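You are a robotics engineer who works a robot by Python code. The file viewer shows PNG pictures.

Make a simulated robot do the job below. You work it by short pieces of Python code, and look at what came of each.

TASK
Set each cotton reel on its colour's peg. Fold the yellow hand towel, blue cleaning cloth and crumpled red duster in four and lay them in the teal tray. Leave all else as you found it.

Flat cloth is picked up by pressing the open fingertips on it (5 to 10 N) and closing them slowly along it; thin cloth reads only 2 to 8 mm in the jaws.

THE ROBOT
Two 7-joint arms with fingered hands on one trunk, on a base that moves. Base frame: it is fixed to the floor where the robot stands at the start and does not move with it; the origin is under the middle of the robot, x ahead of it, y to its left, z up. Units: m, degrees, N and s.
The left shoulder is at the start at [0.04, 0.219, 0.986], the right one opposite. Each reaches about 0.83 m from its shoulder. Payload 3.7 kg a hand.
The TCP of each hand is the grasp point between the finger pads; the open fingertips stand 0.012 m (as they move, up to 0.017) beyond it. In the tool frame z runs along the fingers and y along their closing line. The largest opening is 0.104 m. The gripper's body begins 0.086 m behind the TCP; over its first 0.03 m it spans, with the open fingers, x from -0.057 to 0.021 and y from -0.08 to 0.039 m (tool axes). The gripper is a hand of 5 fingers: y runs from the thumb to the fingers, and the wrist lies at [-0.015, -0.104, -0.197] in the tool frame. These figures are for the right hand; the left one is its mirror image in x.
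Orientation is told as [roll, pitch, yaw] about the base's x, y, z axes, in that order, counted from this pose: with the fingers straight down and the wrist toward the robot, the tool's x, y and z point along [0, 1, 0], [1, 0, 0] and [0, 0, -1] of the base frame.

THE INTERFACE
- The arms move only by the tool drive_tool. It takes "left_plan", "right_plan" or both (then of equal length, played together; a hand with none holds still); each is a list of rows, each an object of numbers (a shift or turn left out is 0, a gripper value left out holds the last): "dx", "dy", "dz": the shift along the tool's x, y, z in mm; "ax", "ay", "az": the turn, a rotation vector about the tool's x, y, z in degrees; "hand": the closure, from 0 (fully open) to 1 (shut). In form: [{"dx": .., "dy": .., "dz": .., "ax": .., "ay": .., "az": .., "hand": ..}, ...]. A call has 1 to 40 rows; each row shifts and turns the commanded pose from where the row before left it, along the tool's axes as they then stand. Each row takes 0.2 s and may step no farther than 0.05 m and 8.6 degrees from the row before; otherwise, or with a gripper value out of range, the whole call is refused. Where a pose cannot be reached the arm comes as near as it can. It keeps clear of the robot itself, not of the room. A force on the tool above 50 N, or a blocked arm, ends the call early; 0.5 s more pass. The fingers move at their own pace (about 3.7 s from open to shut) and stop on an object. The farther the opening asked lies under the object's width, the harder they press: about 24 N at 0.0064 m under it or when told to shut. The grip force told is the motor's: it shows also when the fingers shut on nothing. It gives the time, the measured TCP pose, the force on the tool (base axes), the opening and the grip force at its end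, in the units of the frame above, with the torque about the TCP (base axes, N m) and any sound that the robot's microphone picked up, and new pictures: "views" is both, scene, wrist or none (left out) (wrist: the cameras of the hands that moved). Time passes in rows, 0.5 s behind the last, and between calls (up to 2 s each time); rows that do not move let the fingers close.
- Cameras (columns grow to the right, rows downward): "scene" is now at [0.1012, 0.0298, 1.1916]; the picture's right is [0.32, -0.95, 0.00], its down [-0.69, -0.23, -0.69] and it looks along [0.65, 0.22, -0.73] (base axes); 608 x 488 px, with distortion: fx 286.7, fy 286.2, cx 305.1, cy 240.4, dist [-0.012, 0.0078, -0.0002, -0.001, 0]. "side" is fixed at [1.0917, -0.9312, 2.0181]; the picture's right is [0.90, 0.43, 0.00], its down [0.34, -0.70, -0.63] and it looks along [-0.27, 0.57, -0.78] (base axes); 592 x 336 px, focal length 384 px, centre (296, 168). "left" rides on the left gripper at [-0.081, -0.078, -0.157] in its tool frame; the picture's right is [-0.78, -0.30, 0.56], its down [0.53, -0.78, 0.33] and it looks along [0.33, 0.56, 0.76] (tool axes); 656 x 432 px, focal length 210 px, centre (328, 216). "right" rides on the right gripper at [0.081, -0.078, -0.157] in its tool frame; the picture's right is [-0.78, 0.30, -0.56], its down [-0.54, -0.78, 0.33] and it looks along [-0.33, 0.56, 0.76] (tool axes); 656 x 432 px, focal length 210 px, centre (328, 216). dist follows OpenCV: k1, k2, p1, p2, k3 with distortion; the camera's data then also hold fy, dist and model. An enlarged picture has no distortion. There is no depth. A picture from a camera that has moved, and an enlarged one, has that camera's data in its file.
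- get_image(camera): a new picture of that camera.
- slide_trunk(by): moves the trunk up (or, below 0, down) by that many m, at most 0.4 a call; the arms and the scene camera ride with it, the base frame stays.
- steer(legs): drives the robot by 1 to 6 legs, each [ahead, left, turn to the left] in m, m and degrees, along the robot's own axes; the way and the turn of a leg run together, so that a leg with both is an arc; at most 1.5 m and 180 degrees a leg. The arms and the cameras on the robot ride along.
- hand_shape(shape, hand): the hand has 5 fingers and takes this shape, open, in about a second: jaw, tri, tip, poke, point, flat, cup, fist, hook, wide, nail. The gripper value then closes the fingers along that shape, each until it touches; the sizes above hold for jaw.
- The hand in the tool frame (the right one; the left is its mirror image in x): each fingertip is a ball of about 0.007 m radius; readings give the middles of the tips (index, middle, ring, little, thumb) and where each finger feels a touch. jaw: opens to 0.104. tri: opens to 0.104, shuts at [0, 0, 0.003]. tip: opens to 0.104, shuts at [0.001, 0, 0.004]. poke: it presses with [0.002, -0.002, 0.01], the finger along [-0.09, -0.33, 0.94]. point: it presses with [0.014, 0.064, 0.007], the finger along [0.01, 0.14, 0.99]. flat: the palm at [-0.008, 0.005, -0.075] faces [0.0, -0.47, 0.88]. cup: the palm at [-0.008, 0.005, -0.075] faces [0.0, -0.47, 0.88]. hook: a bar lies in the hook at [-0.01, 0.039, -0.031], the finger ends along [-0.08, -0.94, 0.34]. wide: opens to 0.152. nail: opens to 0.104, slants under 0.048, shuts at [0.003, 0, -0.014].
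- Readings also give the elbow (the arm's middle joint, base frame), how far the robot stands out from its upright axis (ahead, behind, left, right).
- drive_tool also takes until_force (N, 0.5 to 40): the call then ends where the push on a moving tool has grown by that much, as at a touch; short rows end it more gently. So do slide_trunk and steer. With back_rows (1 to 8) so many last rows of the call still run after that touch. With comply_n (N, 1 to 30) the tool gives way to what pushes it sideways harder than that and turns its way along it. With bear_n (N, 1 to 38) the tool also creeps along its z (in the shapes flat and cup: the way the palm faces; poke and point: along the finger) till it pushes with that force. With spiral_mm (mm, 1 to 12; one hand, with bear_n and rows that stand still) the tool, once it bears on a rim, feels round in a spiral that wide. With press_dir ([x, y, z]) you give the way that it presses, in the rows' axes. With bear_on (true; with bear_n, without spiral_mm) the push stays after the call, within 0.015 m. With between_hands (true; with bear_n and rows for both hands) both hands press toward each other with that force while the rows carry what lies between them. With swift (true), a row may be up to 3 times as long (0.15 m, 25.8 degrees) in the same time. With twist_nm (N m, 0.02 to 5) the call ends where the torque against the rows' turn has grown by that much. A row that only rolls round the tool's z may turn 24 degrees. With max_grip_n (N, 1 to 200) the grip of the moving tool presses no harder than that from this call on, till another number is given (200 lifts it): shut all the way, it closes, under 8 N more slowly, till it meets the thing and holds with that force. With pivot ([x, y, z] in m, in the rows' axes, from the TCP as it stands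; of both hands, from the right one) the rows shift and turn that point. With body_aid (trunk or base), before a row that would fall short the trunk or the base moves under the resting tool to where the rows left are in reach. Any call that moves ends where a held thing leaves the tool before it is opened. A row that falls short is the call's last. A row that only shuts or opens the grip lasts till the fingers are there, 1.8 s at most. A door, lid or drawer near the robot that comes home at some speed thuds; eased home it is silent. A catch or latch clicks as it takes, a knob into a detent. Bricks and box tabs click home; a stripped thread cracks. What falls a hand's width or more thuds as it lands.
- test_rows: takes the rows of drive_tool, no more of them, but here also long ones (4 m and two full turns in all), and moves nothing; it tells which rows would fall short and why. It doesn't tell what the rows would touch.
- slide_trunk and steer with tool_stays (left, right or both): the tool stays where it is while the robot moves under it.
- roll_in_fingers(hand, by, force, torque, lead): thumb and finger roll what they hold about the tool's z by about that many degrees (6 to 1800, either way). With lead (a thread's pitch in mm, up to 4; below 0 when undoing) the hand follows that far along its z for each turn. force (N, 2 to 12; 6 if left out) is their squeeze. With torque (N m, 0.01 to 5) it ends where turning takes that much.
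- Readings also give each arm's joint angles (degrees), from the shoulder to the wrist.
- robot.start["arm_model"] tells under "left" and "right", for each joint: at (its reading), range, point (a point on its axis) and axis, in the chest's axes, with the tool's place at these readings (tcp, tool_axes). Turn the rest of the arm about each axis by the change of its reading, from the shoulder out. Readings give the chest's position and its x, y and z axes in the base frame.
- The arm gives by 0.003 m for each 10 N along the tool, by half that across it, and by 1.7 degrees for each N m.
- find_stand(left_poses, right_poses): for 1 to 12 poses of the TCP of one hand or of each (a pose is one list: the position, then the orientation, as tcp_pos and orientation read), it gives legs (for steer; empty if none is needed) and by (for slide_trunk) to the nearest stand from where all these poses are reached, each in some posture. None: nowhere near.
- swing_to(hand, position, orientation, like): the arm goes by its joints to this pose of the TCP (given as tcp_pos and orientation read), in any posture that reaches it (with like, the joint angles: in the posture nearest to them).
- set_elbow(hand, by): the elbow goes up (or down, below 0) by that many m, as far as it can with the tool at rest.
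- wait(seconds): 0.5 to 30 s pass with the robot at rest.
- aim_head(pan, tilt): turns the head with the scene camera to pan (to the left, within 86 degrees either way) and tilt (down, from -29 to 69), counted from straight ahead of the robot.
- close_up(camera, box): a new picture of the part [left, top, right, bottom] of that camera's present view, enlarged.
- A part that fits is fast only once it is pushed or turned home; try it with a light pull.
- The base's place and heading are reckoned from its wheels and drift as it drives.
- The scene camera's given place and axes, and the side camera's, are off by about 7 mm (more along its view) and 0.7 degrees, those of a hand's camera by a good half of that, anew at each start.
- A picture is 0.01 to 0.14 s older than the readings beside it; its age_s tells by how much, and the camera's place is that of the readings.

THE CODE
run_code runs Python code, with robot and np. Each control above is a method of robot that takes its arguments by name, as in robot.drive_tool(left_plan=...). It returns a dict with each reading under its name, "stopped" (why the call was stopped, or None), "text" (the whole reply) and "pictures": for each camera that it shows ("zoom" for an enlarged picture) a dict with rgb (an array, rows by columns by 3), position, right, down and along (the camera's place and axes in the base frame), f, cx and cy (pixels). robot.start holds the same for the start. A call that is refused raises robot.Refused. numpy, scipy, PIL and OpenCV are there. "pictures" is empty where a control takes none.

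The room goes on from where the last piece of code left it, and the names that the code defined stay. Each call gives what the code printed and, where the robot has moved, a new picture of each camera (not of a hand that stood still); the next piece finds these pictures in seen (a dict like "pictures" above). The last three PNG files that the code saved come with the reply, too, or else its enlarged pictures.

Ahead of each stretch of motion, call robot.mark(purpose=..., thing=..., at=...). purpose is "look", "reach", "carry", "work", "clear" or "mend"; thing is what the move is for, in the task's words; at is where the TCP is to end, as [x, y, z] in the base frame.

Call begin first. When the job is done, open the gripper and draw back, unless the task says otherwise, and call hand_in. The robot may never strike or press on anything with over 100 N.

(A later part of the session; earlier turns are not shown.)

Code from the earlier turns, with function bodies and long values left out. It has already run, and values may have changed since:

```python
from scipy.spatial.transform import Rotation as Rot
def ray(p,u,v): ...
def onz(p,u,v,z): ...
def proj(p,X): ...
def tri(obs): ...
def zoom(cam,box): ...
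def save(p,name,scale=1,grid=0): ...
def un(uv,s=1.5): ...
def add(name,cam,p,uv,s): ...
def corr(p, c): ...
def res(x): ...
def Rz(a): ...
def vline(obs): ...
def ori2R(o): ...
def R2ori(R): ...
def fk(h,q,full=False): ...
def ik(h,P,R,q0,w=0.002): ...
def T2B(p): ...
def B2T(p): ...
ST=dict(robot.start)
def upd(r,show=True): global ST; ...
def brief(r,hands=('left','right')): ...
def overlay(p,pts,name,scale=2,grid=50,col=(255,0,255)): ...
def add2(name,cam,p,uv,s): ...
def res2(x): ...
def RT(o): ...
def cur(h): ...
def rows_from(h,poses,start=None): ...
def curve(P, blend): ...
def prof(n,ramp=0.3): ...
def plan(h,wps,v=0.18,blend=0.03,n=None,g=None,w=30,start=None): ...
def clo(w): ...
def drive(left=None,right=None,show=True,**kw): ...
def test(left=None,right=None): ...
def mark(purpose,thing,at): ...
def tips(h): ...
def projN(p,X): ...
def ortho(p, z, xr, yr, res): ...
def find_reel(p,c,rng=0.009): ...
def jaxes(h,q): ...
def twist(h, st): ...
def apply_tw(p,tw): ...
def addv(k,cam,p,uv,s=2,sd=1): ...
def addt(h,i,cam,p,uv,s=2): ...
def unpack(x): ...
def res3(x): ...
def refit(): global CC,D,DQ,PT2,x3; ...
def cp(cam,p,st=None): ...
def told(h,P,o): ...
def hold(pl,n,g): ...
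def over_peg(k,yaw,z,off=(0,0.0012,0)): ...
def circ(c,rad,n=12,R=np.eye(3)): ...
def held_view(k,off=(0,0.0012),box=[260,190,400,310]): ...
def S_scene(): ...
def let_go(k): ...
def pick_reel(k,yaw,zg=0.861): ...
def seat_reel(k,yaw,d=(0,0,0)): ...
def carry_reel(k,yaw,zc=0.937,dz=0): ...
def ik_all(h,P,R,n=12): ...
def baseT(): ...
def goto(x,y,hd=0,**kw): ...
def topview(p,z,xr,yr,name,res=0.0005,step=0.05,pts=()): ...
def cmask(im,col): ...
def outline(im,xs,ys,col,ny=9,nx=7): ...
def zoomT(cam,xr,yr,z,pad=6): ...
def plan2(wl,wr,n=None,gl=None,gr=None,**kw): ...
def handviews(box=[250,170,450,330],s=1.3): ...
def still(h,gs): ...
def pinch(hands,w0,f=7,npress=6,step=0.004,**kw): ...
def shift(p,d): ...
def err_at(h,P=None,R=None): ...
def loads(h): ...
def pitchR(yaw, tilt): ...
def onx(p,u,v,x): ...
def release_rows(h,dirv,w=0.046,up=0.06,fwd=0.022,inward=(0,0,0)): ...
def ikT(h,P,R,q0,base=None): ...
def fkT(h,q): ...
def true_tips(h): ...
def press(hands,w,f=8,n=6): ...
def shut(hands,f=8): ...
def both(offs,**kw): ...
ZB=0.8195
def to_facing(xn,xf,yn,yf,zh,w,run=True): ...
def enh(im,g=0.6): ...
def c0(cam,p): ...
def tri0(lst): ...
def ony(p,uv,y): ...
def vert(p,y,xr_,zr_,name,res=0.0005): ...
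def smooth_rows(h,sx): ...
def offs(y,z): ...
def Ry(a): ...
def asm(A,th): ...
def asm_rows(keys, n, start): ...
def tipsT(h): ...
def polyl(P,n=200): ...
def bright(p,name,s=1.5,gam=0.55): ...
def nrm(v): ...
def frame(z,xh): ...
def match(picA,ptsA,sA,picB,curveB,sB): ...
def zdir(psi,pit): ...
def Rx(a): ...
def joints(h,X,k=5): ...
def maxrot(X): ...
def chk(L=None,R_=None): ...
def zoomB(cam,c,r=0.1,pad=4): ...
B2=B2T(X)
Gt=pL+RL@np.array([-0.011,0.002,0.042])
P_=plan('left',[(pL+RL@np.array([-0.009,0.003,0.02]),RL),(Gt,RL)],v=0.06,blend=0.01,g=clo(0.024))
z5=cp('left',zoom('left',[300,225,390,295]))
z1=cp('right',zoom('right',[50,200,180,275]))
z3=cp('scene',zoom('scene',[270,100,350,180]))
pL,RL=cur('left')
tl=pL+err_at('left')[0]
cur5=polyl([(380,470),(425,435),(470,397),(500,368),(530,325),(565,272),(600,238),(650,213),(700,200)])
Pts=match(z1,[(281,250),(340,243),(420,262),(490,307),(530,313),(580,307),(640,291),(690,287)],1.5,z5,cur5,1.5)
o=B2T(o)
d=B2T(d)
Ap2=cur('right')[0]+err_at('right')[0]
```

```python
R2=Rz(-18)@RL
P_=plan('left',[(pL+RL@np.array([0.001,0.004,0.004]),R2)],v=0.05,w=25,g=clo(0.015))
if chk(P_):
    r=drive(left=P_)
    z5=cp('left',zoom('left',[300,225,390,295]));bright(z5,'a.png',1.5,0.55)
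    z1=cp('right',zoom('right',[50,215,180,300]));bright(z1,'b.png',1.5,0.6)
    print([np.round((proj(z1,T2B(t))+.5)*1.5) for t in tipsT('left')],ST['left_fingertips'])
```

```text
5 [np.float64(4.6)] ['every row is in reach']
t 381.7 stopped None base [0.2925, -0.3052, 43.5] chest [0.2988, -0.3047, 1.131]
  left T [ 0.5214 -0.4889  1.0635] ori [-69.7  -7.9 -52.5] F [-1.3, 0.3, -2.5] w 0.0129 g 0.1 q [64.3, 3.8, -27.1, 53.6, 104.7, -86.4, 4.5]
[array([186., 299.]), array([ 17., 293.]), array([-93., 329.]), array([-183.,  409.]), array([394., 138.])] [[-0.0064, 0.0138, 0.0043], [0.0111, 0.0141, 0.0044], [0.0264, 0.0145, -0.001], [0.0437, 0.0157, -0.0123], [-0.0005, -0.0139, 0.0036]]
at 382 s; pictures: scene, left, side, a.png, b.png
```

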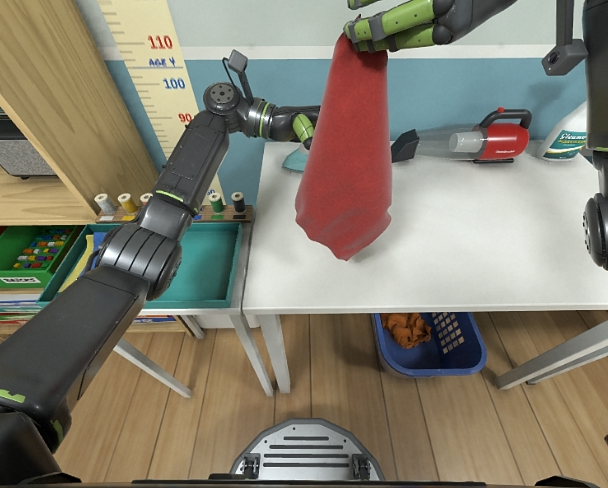

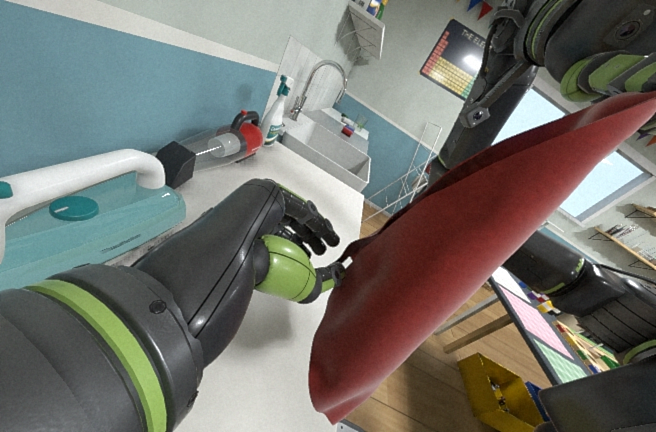

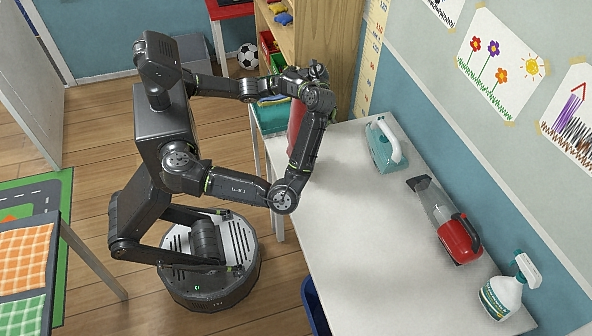

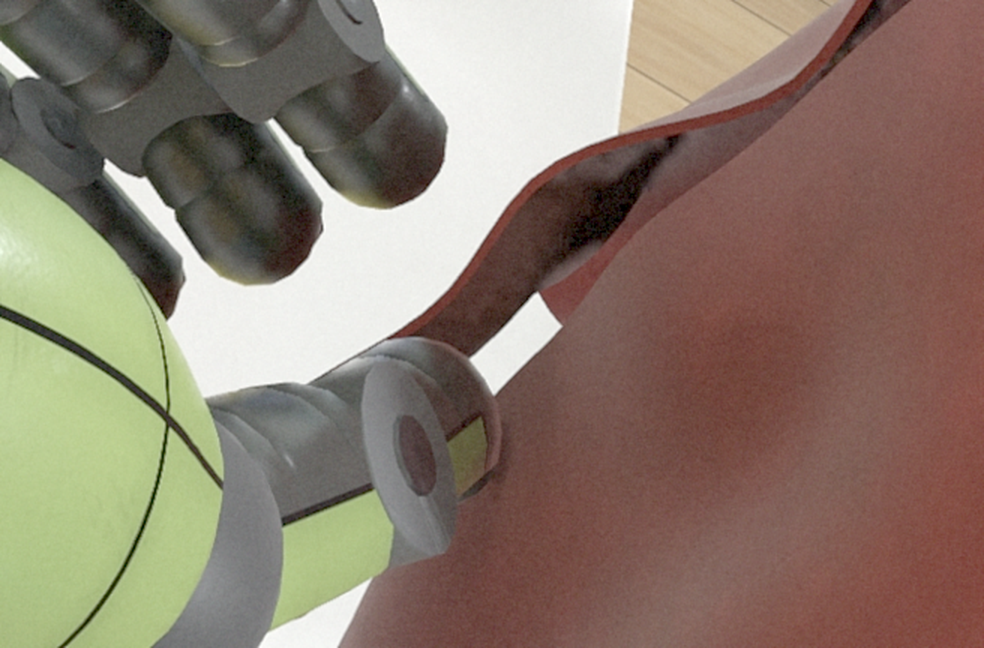

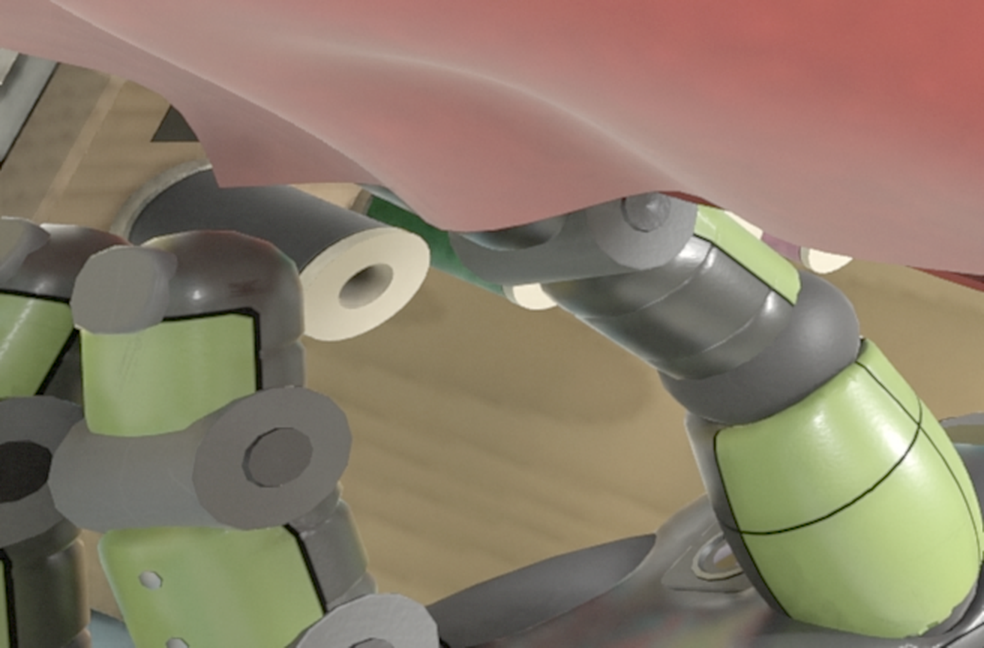

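```python
pL,RL=cur('left');tl=pL+err_at('left')[0]
cur5=polyl([(250,425),(312,382),(385,340),(440,302),(480,250),(520,200),(560,165),(620,140),(700,122),(790,90),(850,20)])
Pts=match(z1,[(219,186),(290,185),(350,182),(410,205),(460,232),(530,222),(600,202),(660,190)],1.5,z5,cur5,1.5)
for P in Pts: print(np.round(RL.T@(P-tl),4))
o,d=ray(z1,*un((219,186),1.5));o=B2T(o);d=B2T(d)
for t in np.arange(0.25,0.30,0.01):
    P=o+t*d;print(round(t,2),np.round(RL.T@(P-tl),4),round(np.linalg.norm(P-Ap2),4),np.round((proj(z5,T2B(P))+.5)*1.5))
```

```text
(219, 186) [ 0.523  -0.4805  1.0433] 0.0
(290, 185) [ 0.5187 -0.4839  1.0531] 0.0
(350, 182) [ 0.5149 -0.4869  1.0612] 0.0
(410, 205) [ 0.5136 -0.4899  1.0705] 0.0
(460, 232) [ 0.5199 -0.475   1.0649] 0.0
(530, 222) [ 0.5091 -0.494   1.0858] 0.0
(600, 202) [ 0.5042 -0.4947  1.0918] 0.0
(660, 190) [ 0.5005 -0.4955  1.0973] 0.0
[ 0.0143 -0.0068  0.0015]
[ 0.0033 -0.0053  0.0032]
[-0.006  -0.0042  0.005 ]
[-0.0154 -0.0013  0.0045]
[-0.0063 -0.01   -0.0071]
[-0.0316  0.0013  0.005 ]
[-0.039  -0.0003  0.0069]
[-0.0456 -0.0012  0.0082]
0.25 [-0.0104  0.0081  0.0145] 0.1964 [465. 208.]
0.26 [-0.0026  0.0034  0.0104] 0.2028 [399. 275.]
0.27 [ 0.0052 -0.0013  0.0062] 0.2094 [332. 343.]
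0.28 [ 0.013  -0.006   0.0021] 0.2163 [262. 413.]
0.29 [ 0.0208 -0.0107 -0.002 ] 0.2234 [190. 486.]
at 382 s; pictures: none, as the robot has not moved
```

```python
P_=plan('left',[(pL+RL@np.array([0.0,0.010,0.014]),RL)],n=3)
r=drive(left=P_)
z5=cp('left',zoom('left',[300,225,390,295]));bright(z5,'a.png',1.5,0.55)
z1=cp('right',zoom('right',[40,215,170,300]));bright(z1,'b.png',1.5,0.6)
```

```text
t 383.5 stopped None base [0.2925, -0.3052, 43.5] chest [0.2989, -0.3048, 1.131]
  left T [ 0.5172 -0.5059  1.0592] ori [-69.7  -7.9 -52.4] F [-1.3, 0.7, -2.5] w 0.0135 g 0.1 q [63.6, 2.4, -27.7, 54.3, 103.7, -84.7, 4.9]
at 384 s; pictures: scene, left, side, a.png, b.png
```

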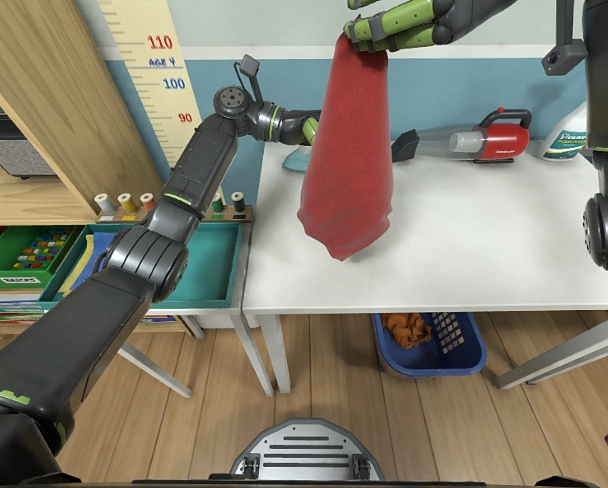

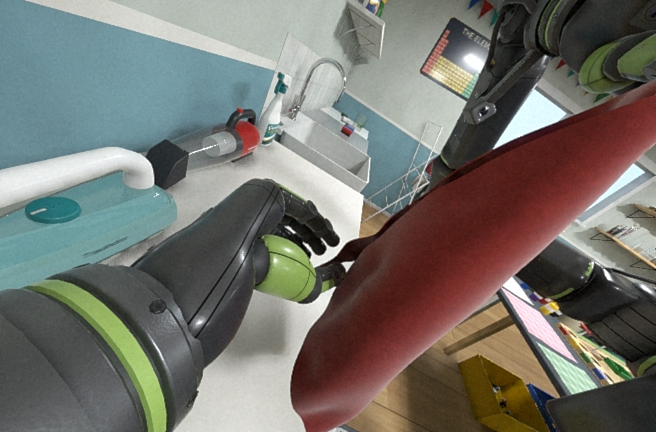

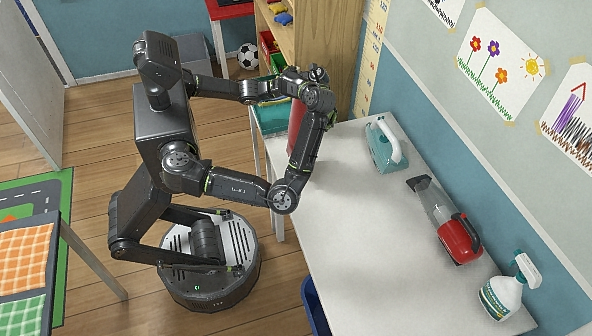

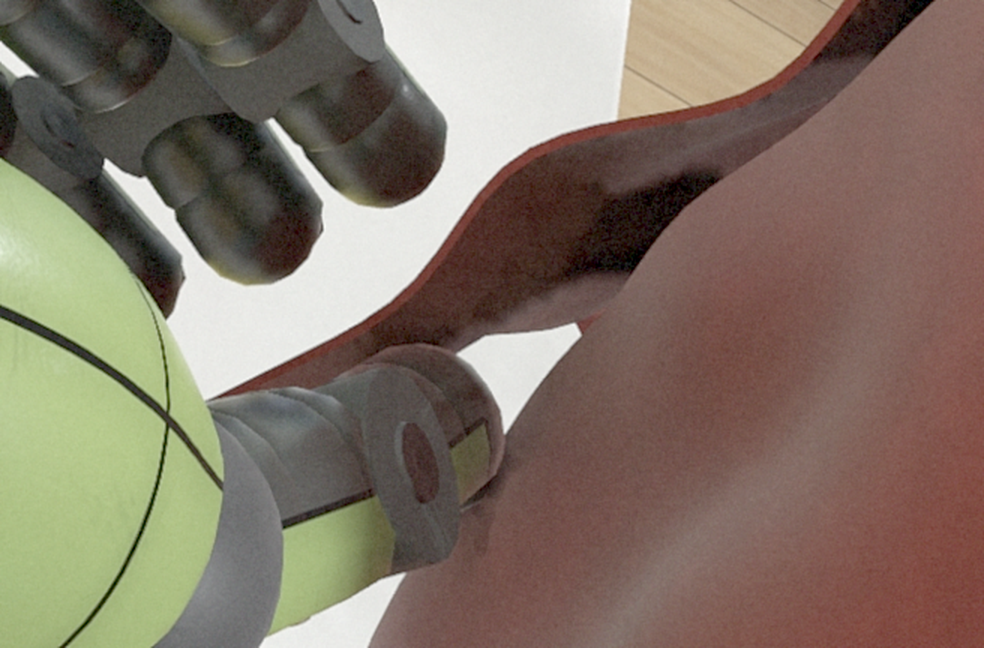

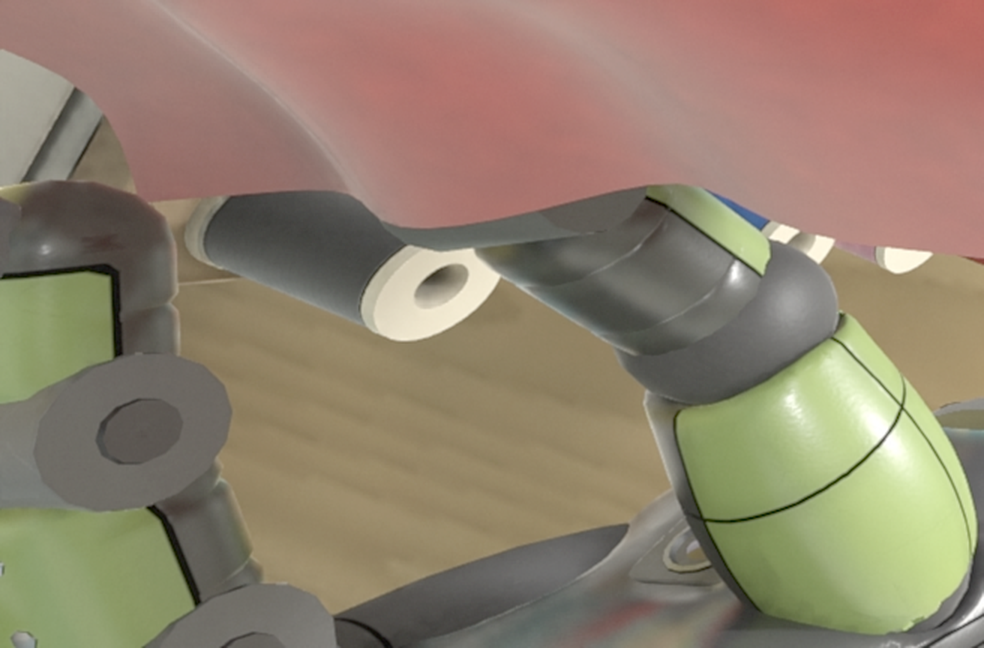

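```python
pL,RL=cur('left');tl=pL+err_at('left')[0]
cur5=polyl([(140,440),(215,398),(290,362),(370,318),(420,272),(470,205),(510,165),(550,142),(620,120),(740,97),(800,58),(850,0)])
Pts=match(z1,[(137,201),(220,196),(290,190),(345,193),(400,226),(460,228),(540,209),(645,186)],1.5,z5,cur5,1.5)
for P in Pts: print(np.round(RL.T@(P-tl),4))
```

```text
(137, 201) [ 0.5253 -0.4929  1.0414] 0.0
(220, 196) [ 0.5211 -0.4944  1.0499] 0.0
(290, 190) [ 0.5135 -0.505   1.0656] 0.0
(345, 193) [ 0.5087 -0.5128  1.0774] 0.0
(400, 226) [ 0.5152 -0.4991  1.0716] 0.0
(460, 228) [ 0.5106 -0.5056  1.0823] 0.0
(540, 209) [ 0.5058 -0.5062  1.0888] 0.0
(645, 186) [ 0.5    -0.5062  1.0968] 0.0
[ 0.0147 -0.0061 -0.0067]
[ 0.0052 -0.0063 -0.0058]
[-0.0133 -0.0004  0.0007]
[-0.0268  0.0044  0.0049]
[-0.0176 -0.0032 -0.0062]
[-0.0299  0.0006 -0.0026]
[-0.0377 -0.0009 -0.001 ]
[-0.0471 -0.0034  0.0004]
at 384 s; pictures: none, as the robot has not moved
```

```python
P1=pL+RL@np.array([0,0.002,0.003])
r=drive(left=[(P1,RL,1.0),(P1,RL,1.0),(P1,RL,1.0)]);loads('left')
z5=cp('left',zoom('left',[290,215,400,305]));bright(z5,'a.png',1.5,0.55)
z1=cp('right',zoom('right',[20,205,170,310]));bright(z1,'b.png',1.5,0.6)
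```

```text
t 384.9 stopped None base [0.2925, -0.3052, 43.5] chest [0.2988, -0.3047, 1.131]
  left T [ 0.5168 -0.5092  1.059 ] ori [-69.7  -7.9 -52.4] F [-1.3, 0.5, -2.5] w 0.0 g 17.0 q [63.5, 2.1, -27.8, 54.4, 103.5, -84.4, 5.0]
left F(T) [-0.508   1.1952 -2.49  ] F now [-0.6017  1.2562 -2.5   ] M tool [-0.2367 -0.342   0.1249] tips [[-0.0071, 0.0026, 0.0035], [0.0111, 0.0031, 0.0053], [0.0276, 0.001, -0.0004], [0.0428, 0.0013, -0.0128], [0.0015, -0.0083, 0.0054]]
at 385 s; pictures: scene, left, side, a.png, b.png
```

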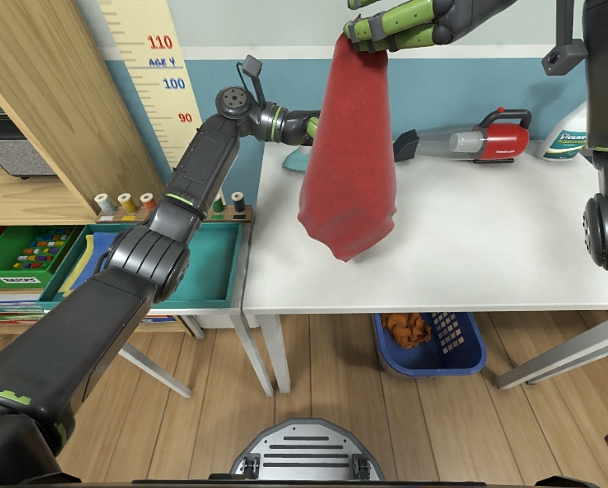

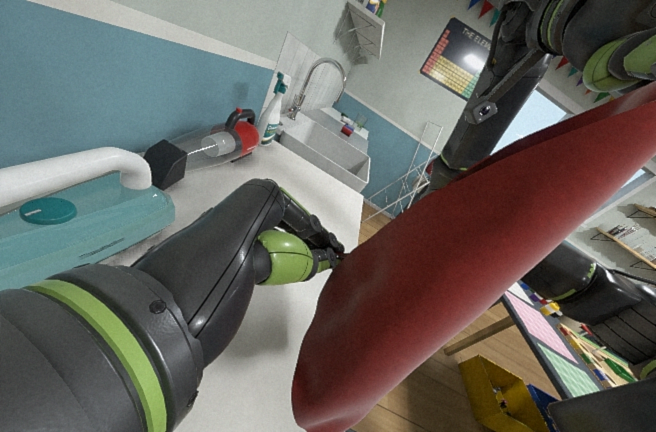

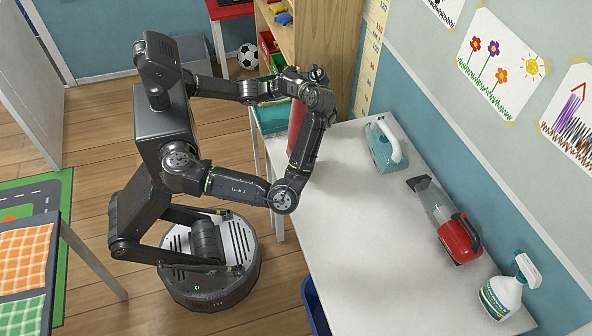

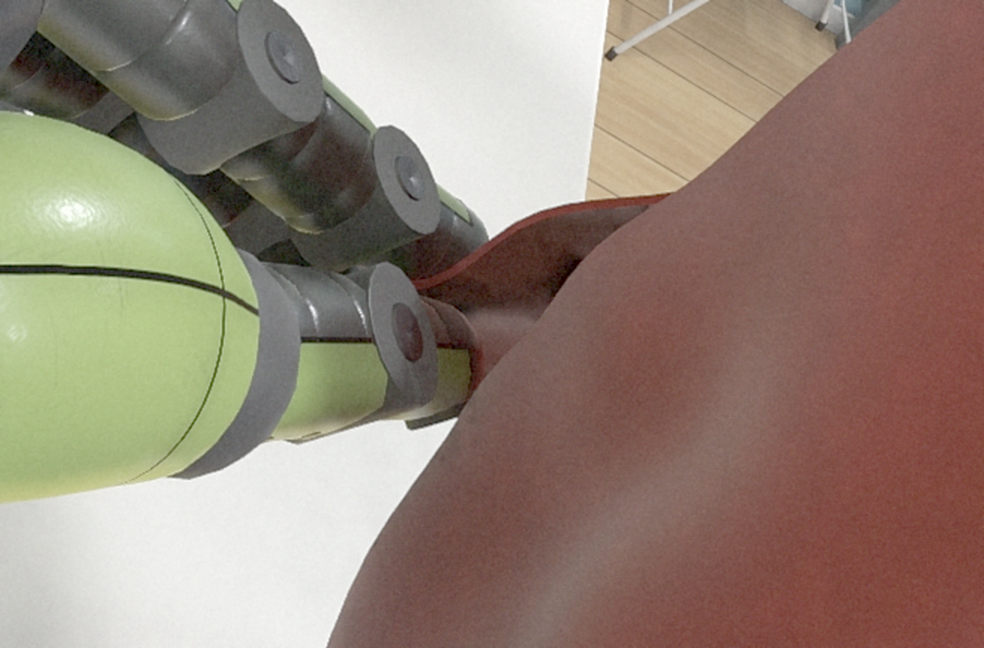

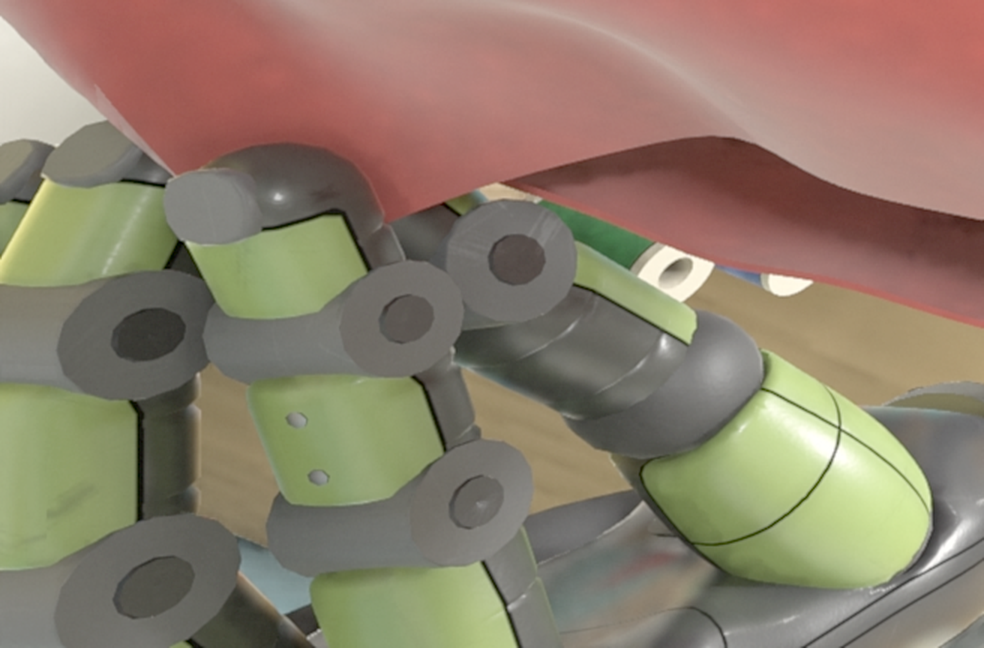

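```python
mark('mend','crumpled red duster',cur('left')[0])
r=goto(0.05,-0.66,tool_stays='both')
print(r['text'][:300])
print(np.linalg.norm(cur('left')[0]-cur('right')[0]))
```

```text
t 391.2 stopped None base [0.4882, -0.4456, 43.4] chest [0.4888, -0.4408, 1.1327]
  left T [ 0.5157 -0.4995  1.0581] ori [-69.5  -8.  -51.8] F [-1.0, 0.5, -2.6] w 0.0 g 23.9 q [53.0, 28.6, -15.5, 69.4, 117.2, -102.2, 6.9]
  right T [ 0.449  -0.4686  1.2494] ori [-69.3   0.2 153.1] F [0.0, -0.6, 1.0] w 0.0 g 24.7 q [88.2, 4.7, -47.0, 88.7, 108.2, -62.1, -94.1]
(np.float64(0.04893179646751429), np.float64(-0.6591693858898953), np.float64(0.033397604518690116))
clock: 391.2
left_tcp_pos: [0.7179, -0.009, 1.0581]
left_orientation: [-69.5, -8.0, -8.4]
left_ft_force: [-1.0, 0.5, -2.6]
left_moment: [-0.4, -0.15, 0.08]
left_grip_width: 0.0
left_grasp_force: 23.9
left_shape: jaw
left_fingertips: [[-0.0071, 0.0026, 0.0035], [0.0089, 0.003, 0.0048], [0.0282, -0.00
0.2049422845583605
at 391 s; pictures: scene, right, left, side
```

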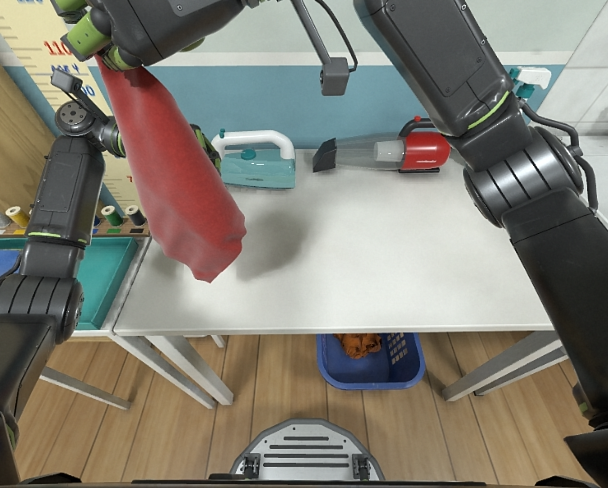

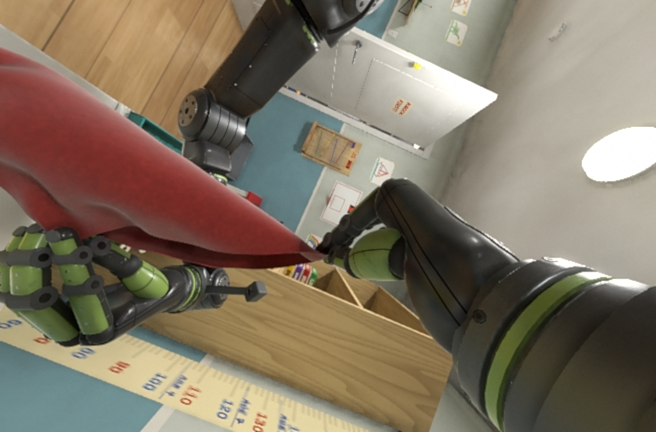

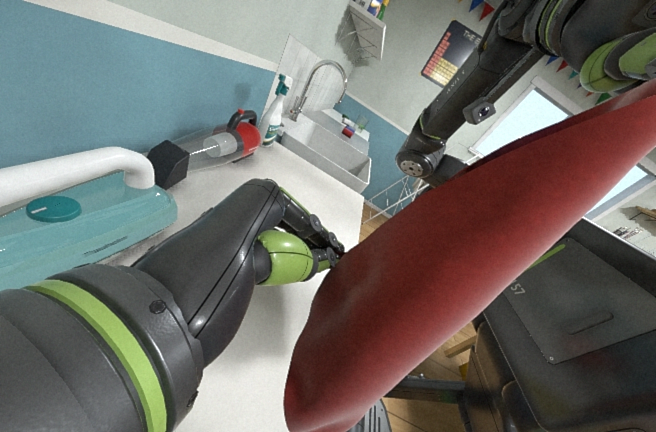

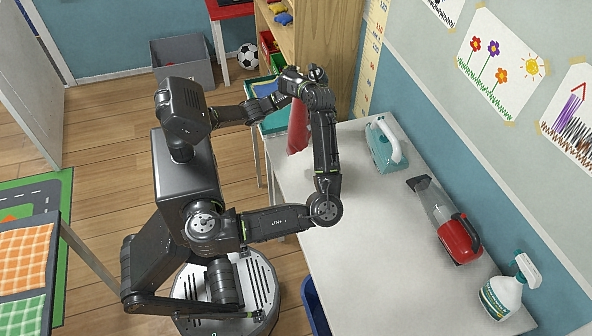

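```python
pL,RL=cur('left');pR,RR=cur('right')
zR=nrm((0.12,0.78,-0.60));yR_=nrm(np.array((-1,0.1,0))-zR*(zR@np.array((-1,0.1,0))));Rr=np.array([np.cross(yR_,zR),yR_,zR]).T
def half(a,b,s): return a@Rot.from_rotvec(s*Rot.from_matrix(a.T@b).as_rotvec()).as_matrix()
N=16;S=prof(N)
M0=(pL+pR)/2;M1=np.array([0.522,-0.385,1.125]);d0=pL-pR;d1=np.array([0.205,-0.006,0.004])
ang=np.arccos(nrm(d0)@nrm(d1));ax=nrm(np.cross(d0,d1))
L=[];R_=[]
for s in S:
    d=Rot.from_rotvec(ax*ang*s).apply(d0);M=M0+(M1-M0)*s+[0,0,0.02*np.sin(np.pi*s)]
    L.append((M+d/2,half(RL,RT(-88),s),None));R_.append((M-d/2,half(RR,Rr,s),None))
ok=chk(L,R_)
lay=[(-0.405,1.075),(-0.47,1.03),(-0.62,0.885),(-0.655,0.86)]
XL=[(np.array([0.63,y,z]),RT(-88),None) for y,z in lay];XR=[(np.array([0.42,y,z]),Rr,None) for y,z in lay]
joints('left',L+XL,4);joints('right',R_+XR,4)
a=dict(left_plan=rows_from('left',L+XL),right_plan=rows_from('right',R_+XR));print(robot.test_rows(**a)['text'].split('\n')[0])
print('cam',Rr@[0.081,-0.078,-0.157])
```

```text
16 [np.float64(6.1), np.float64(2.0)] ['every row is in reach']
   left [ 0.519 -0.498  1.06 ] [ 58.  36. -31.  68. 129. -96.   1.] 19 elbow [ 0.324 -0.26   1.009] wr [ 0.595 -0.296  1.117]
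   left [ 0.555 -0.473  1.081] [  78.   35.  -50.   50.  130. -103.  -19.] 12 elbow [ 0.358 -0.27   1.091] wr [ 0.631 -0.29   1.183]
   left [ 0.595 -0.437  1.107] [  97.   26.  -65.   26.  124. -112.  -49.] 3 elbow [ 0.382 -0.314  1.176] wr [ 0.65  -0.287  1.263]
   left [ 0.62  -0.4    1.123] [ 104.   27.  -74.   26.  118. -109.  -69.] 6 elbow [ 0.374 -0.313  1.211] wr [ 0.633 -0.285  1.313]
   left [ 0.63  -0.405  1.075] [ 99.  34. -76.  43. 118. -99. -71.] 16 elbow [ 0.363 -0.279  1.182] wr [ 0.626 -0.301  1.272]
   left [ 0.63  -0.655  0.86 ] [ 73.  12. -68.  52.  96. -71. -56.] 35 elbow [ 0.395 -0.391  1.048] wr [ 0.626 -0.551  1.057]
   right [ 0.447 -0.467  1.249] [ 90.   5. -50.  88. 111. -60. -95.] 28 elbow [ 0.41  -0.892  1.146] wr [ 0.458 -0.678  1.32 ]
   right [ 0.43  -0.445  1.241] [ 93.   2. -52.  83. 115. -63. -98.] 25 elbow [ 0.409 -0.87   1.161] wr [ 0.458 -0.649  1.326]
   right [ 0.416 -0.416  1.205] [  94.   -4.  -57.   77.  120.  -67. -103.] 19 elbow [ 0.407 -0.84   1.163] wr [ 0.467 -0.607  1.308]
   right [ 0.416 -0.39   1.146] [  91.  -10.  -62.   67.  123.  -71. -112.] 13 elbow [ 0.402 -0.807  1.149] wr [ 0.489 -0.565  1.263]
   right [ 0.42  -0.405  1.075] [  83.   -7.  -64.   71.  120.  -72. -116.] 16 elbow [ 0.404 -0.821  1.103] wr [ 0.499 -0.574  1.197]
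   right [ 0.42  -0.655  0.86 ] [  47.   31.  -55.   97.  112.  -83. -139.] 32 elbow [ 0.303 -1.028  0.949] wr [ 0.499 -0.824  0.982]
every row is in reach
cam [ 0.0534 -0.1827  0.0326]
at 392 s; pictures: scene, side
```

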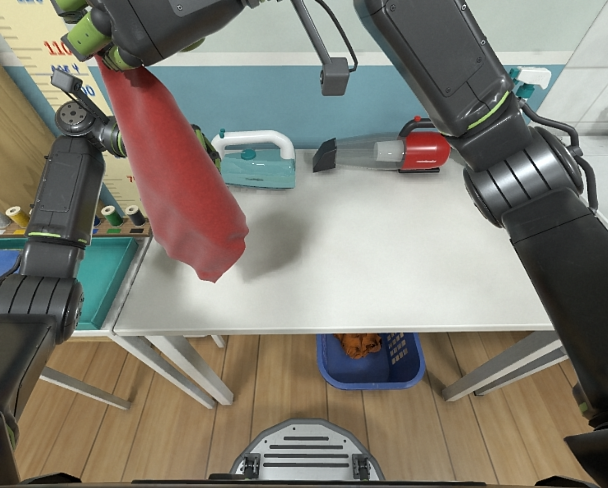

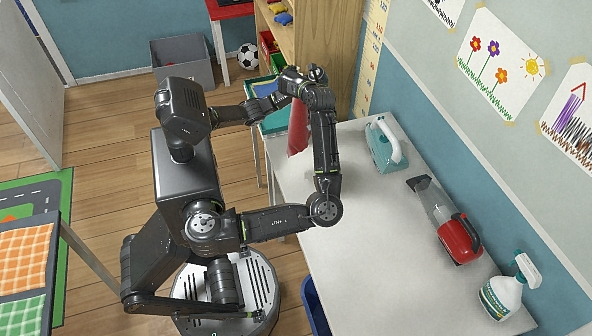

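```python
M1=np.array([0.518,-0.385,1.122]);L=[];R_=[]
for s in S:
    d=Rot.from_rotvec(ax*ang*s).apply(d0);M=M0+(M1-M0)*s+[-0.008*np.sin(np.pi*s),0,0.01*np.sin(np.pi*s)]
    L.append((M+d/2,half(RL,RT(-80),s),None));R_.append((M-d/2,half(RR,Rr,s),None))
if chk(L,R_):
    mark('mend','crumpled red duster',R_[-1][0])
    r=drive(L,R_)
    print(B2T(ST['left_ft_force']),B2T(ST['right_ft_force']))
    z2=zoomB('side',(0.52,-0.385,1.0),(0.14,0.04,0.14));bright(z2,'a.png',1.7,0.8)
    z3=zoomB('scene',(0.52,-0.385,1.0),(0.12,0.04,0.14));bright(z3,'b.png',1.5,0.8)
    z1=cp('right',zoom('right',[200,150,460,380]));bright(z1,'c.png',1.5,0.7)
```

```text
16 [np.float64(5.9), np.float64(2.0)] ['every row is in reach']
t 396.2 stopped None base [0.4882, -0.4455, 43.4] chest [0.4885, -0.4401, 1.1329]
  left T [ 0.6202 -0.3903  1.1239] ori [ -0.1   0.  -80. ] F [-0.5, 0.1, 0.0] w 0.0 g 23.9 q [93.8, 31.4, -43.9, 45.9, 92.5, -109.6, -57.5]
  right T [ 0.4156 -0.3831  1.1197] ori [-52.7   1.5 172.3] F [0.4, -0.2, 1.1] w 0.0 g 23.9 q [99.0, -7.9, -77.8, 65.1, 141.1, -65.4, -122.7]
[-0.2948  0.416   0.    ] [ 0.1535 -0.4201  1.1   ]
at 397 s; pictures: scene, right, left, side, a.png, b.png, c.png
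```

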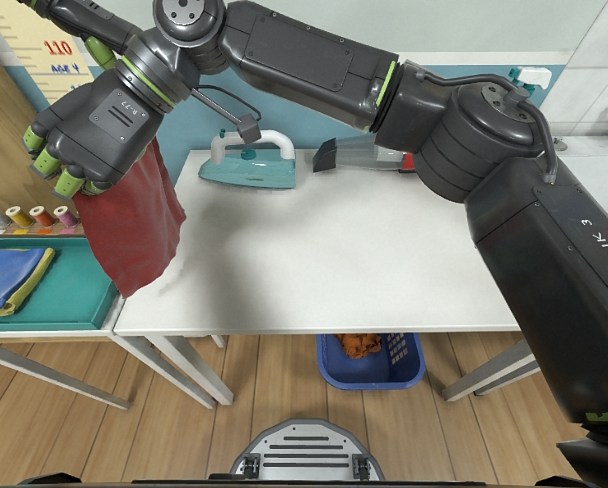

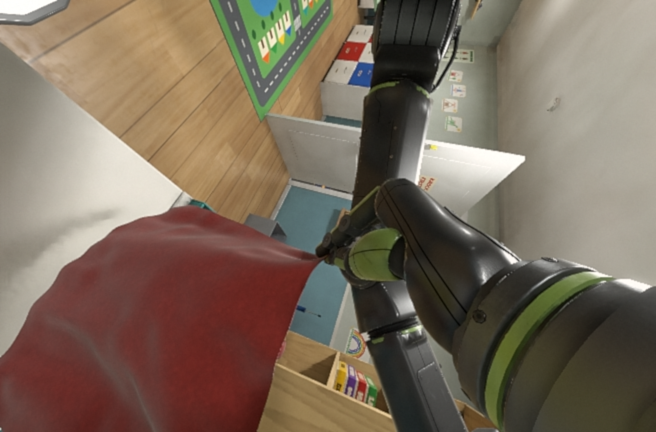

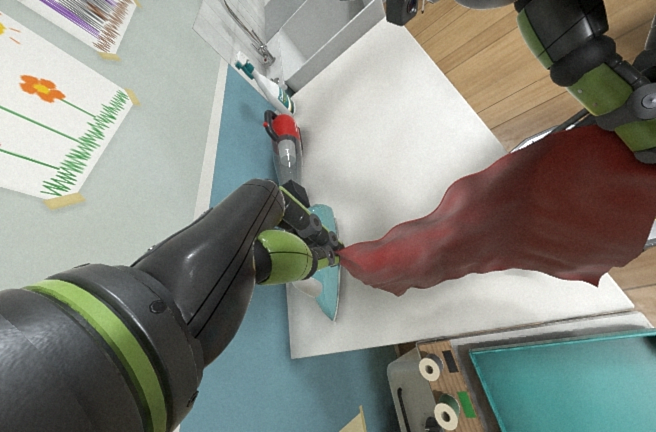

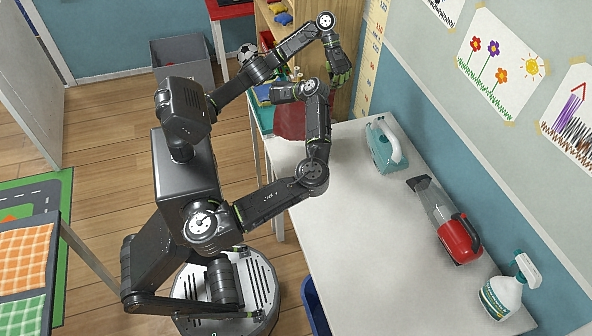

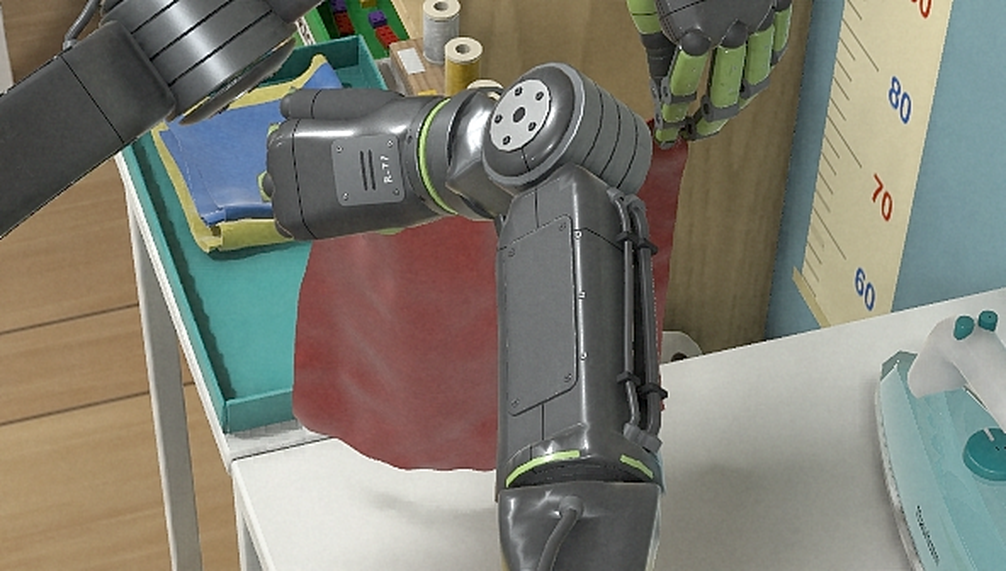

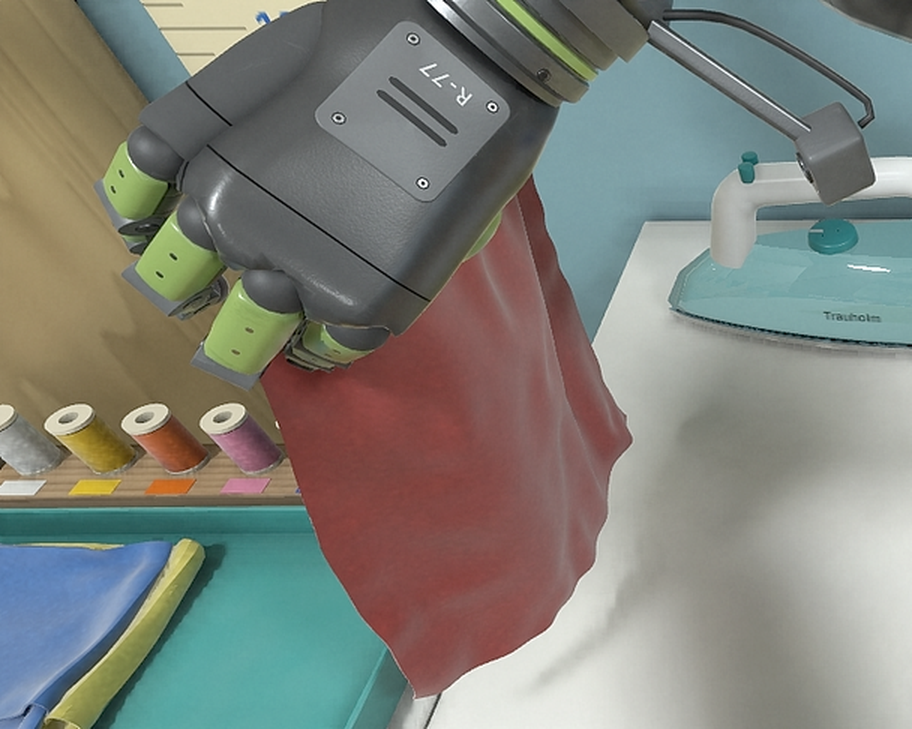

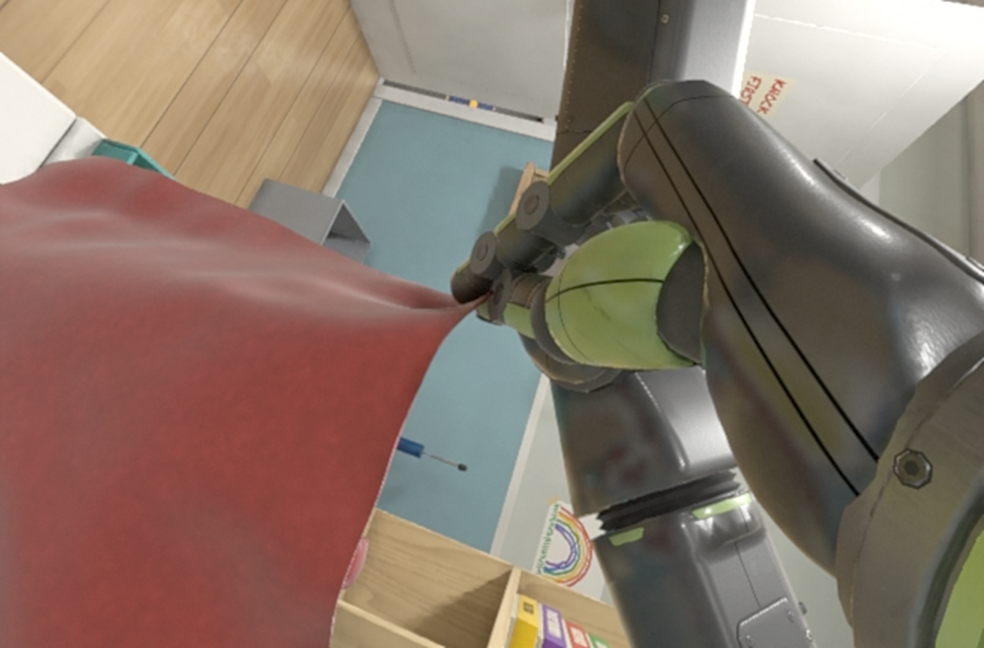

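```python
path=[(-0.415,1.072),(-0.48,1.032),(-0.63,0.888),(-0.675,0.853)]
wl=[(np.array([0.638,y-0.006,z+0.002]),RT(-80)) for y,z in path]
wr=[(np.array([0.416,y,z]),Rr) for y,z in path]
wl[-1]=(wl[-1][0]+[0,-0.003,-0.008],RT(-80))
L,R_=plan2(wl,wr,v=0.13,blend=0.03)
if chk(L,R_):
    mark('mend','crumpled red duster',R_[-1][0])
    r=drive(L,R_)
    print(B2T(ST['left_ft_force']),B2T(ST['right_ft_force']))
    xr,yr=(0.34,0.72),(-0.78,-0.32)
    p=zoomT('scene',xr,yr,ZB+0.003);save(p,'a.png',1.5)
    z1=cp('right',zoom('right',[200,170,420,400]));bright(z1,'b.png',1.5,0.7)
    z5=cp('left',zoom('left',[280,100,656,432]));bright(z5,'c.png',1.5,0.7)
```

```text
21 [np.float64(0.0), np.float64(0.0)] ['every row is in reach']
t 403.5 stopped None base [0.4882, -0.4455, 43.4] chest [0.4905, -0.4427, 1.1323]
  left T [ 0.6378 -0.6844  0.848 ] ori [  0.2   0.1 -80.2] F [-0.8, -0.7, 0.2] w 0.0 g 23.7 q [66.6, 6.1, -55.1, 52.1, 77.8, -71.7, -46.9]
  right T [ 0.4162 -0.6748  0.8522] ori [-53.    1.4 172.6] F [0.9, -0.1, 1.0] w 0.0 g 24.1 q [68.6, 40.6, -87.8, 97.5, 133.7, -65.8, -153.9]
[-1.0622  0.0404  0.2   ] [ 0.5856 -0.6907  1.    ]
at 404 s; pictures: scene, right, left, side, a.png, b.png, c.png
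```

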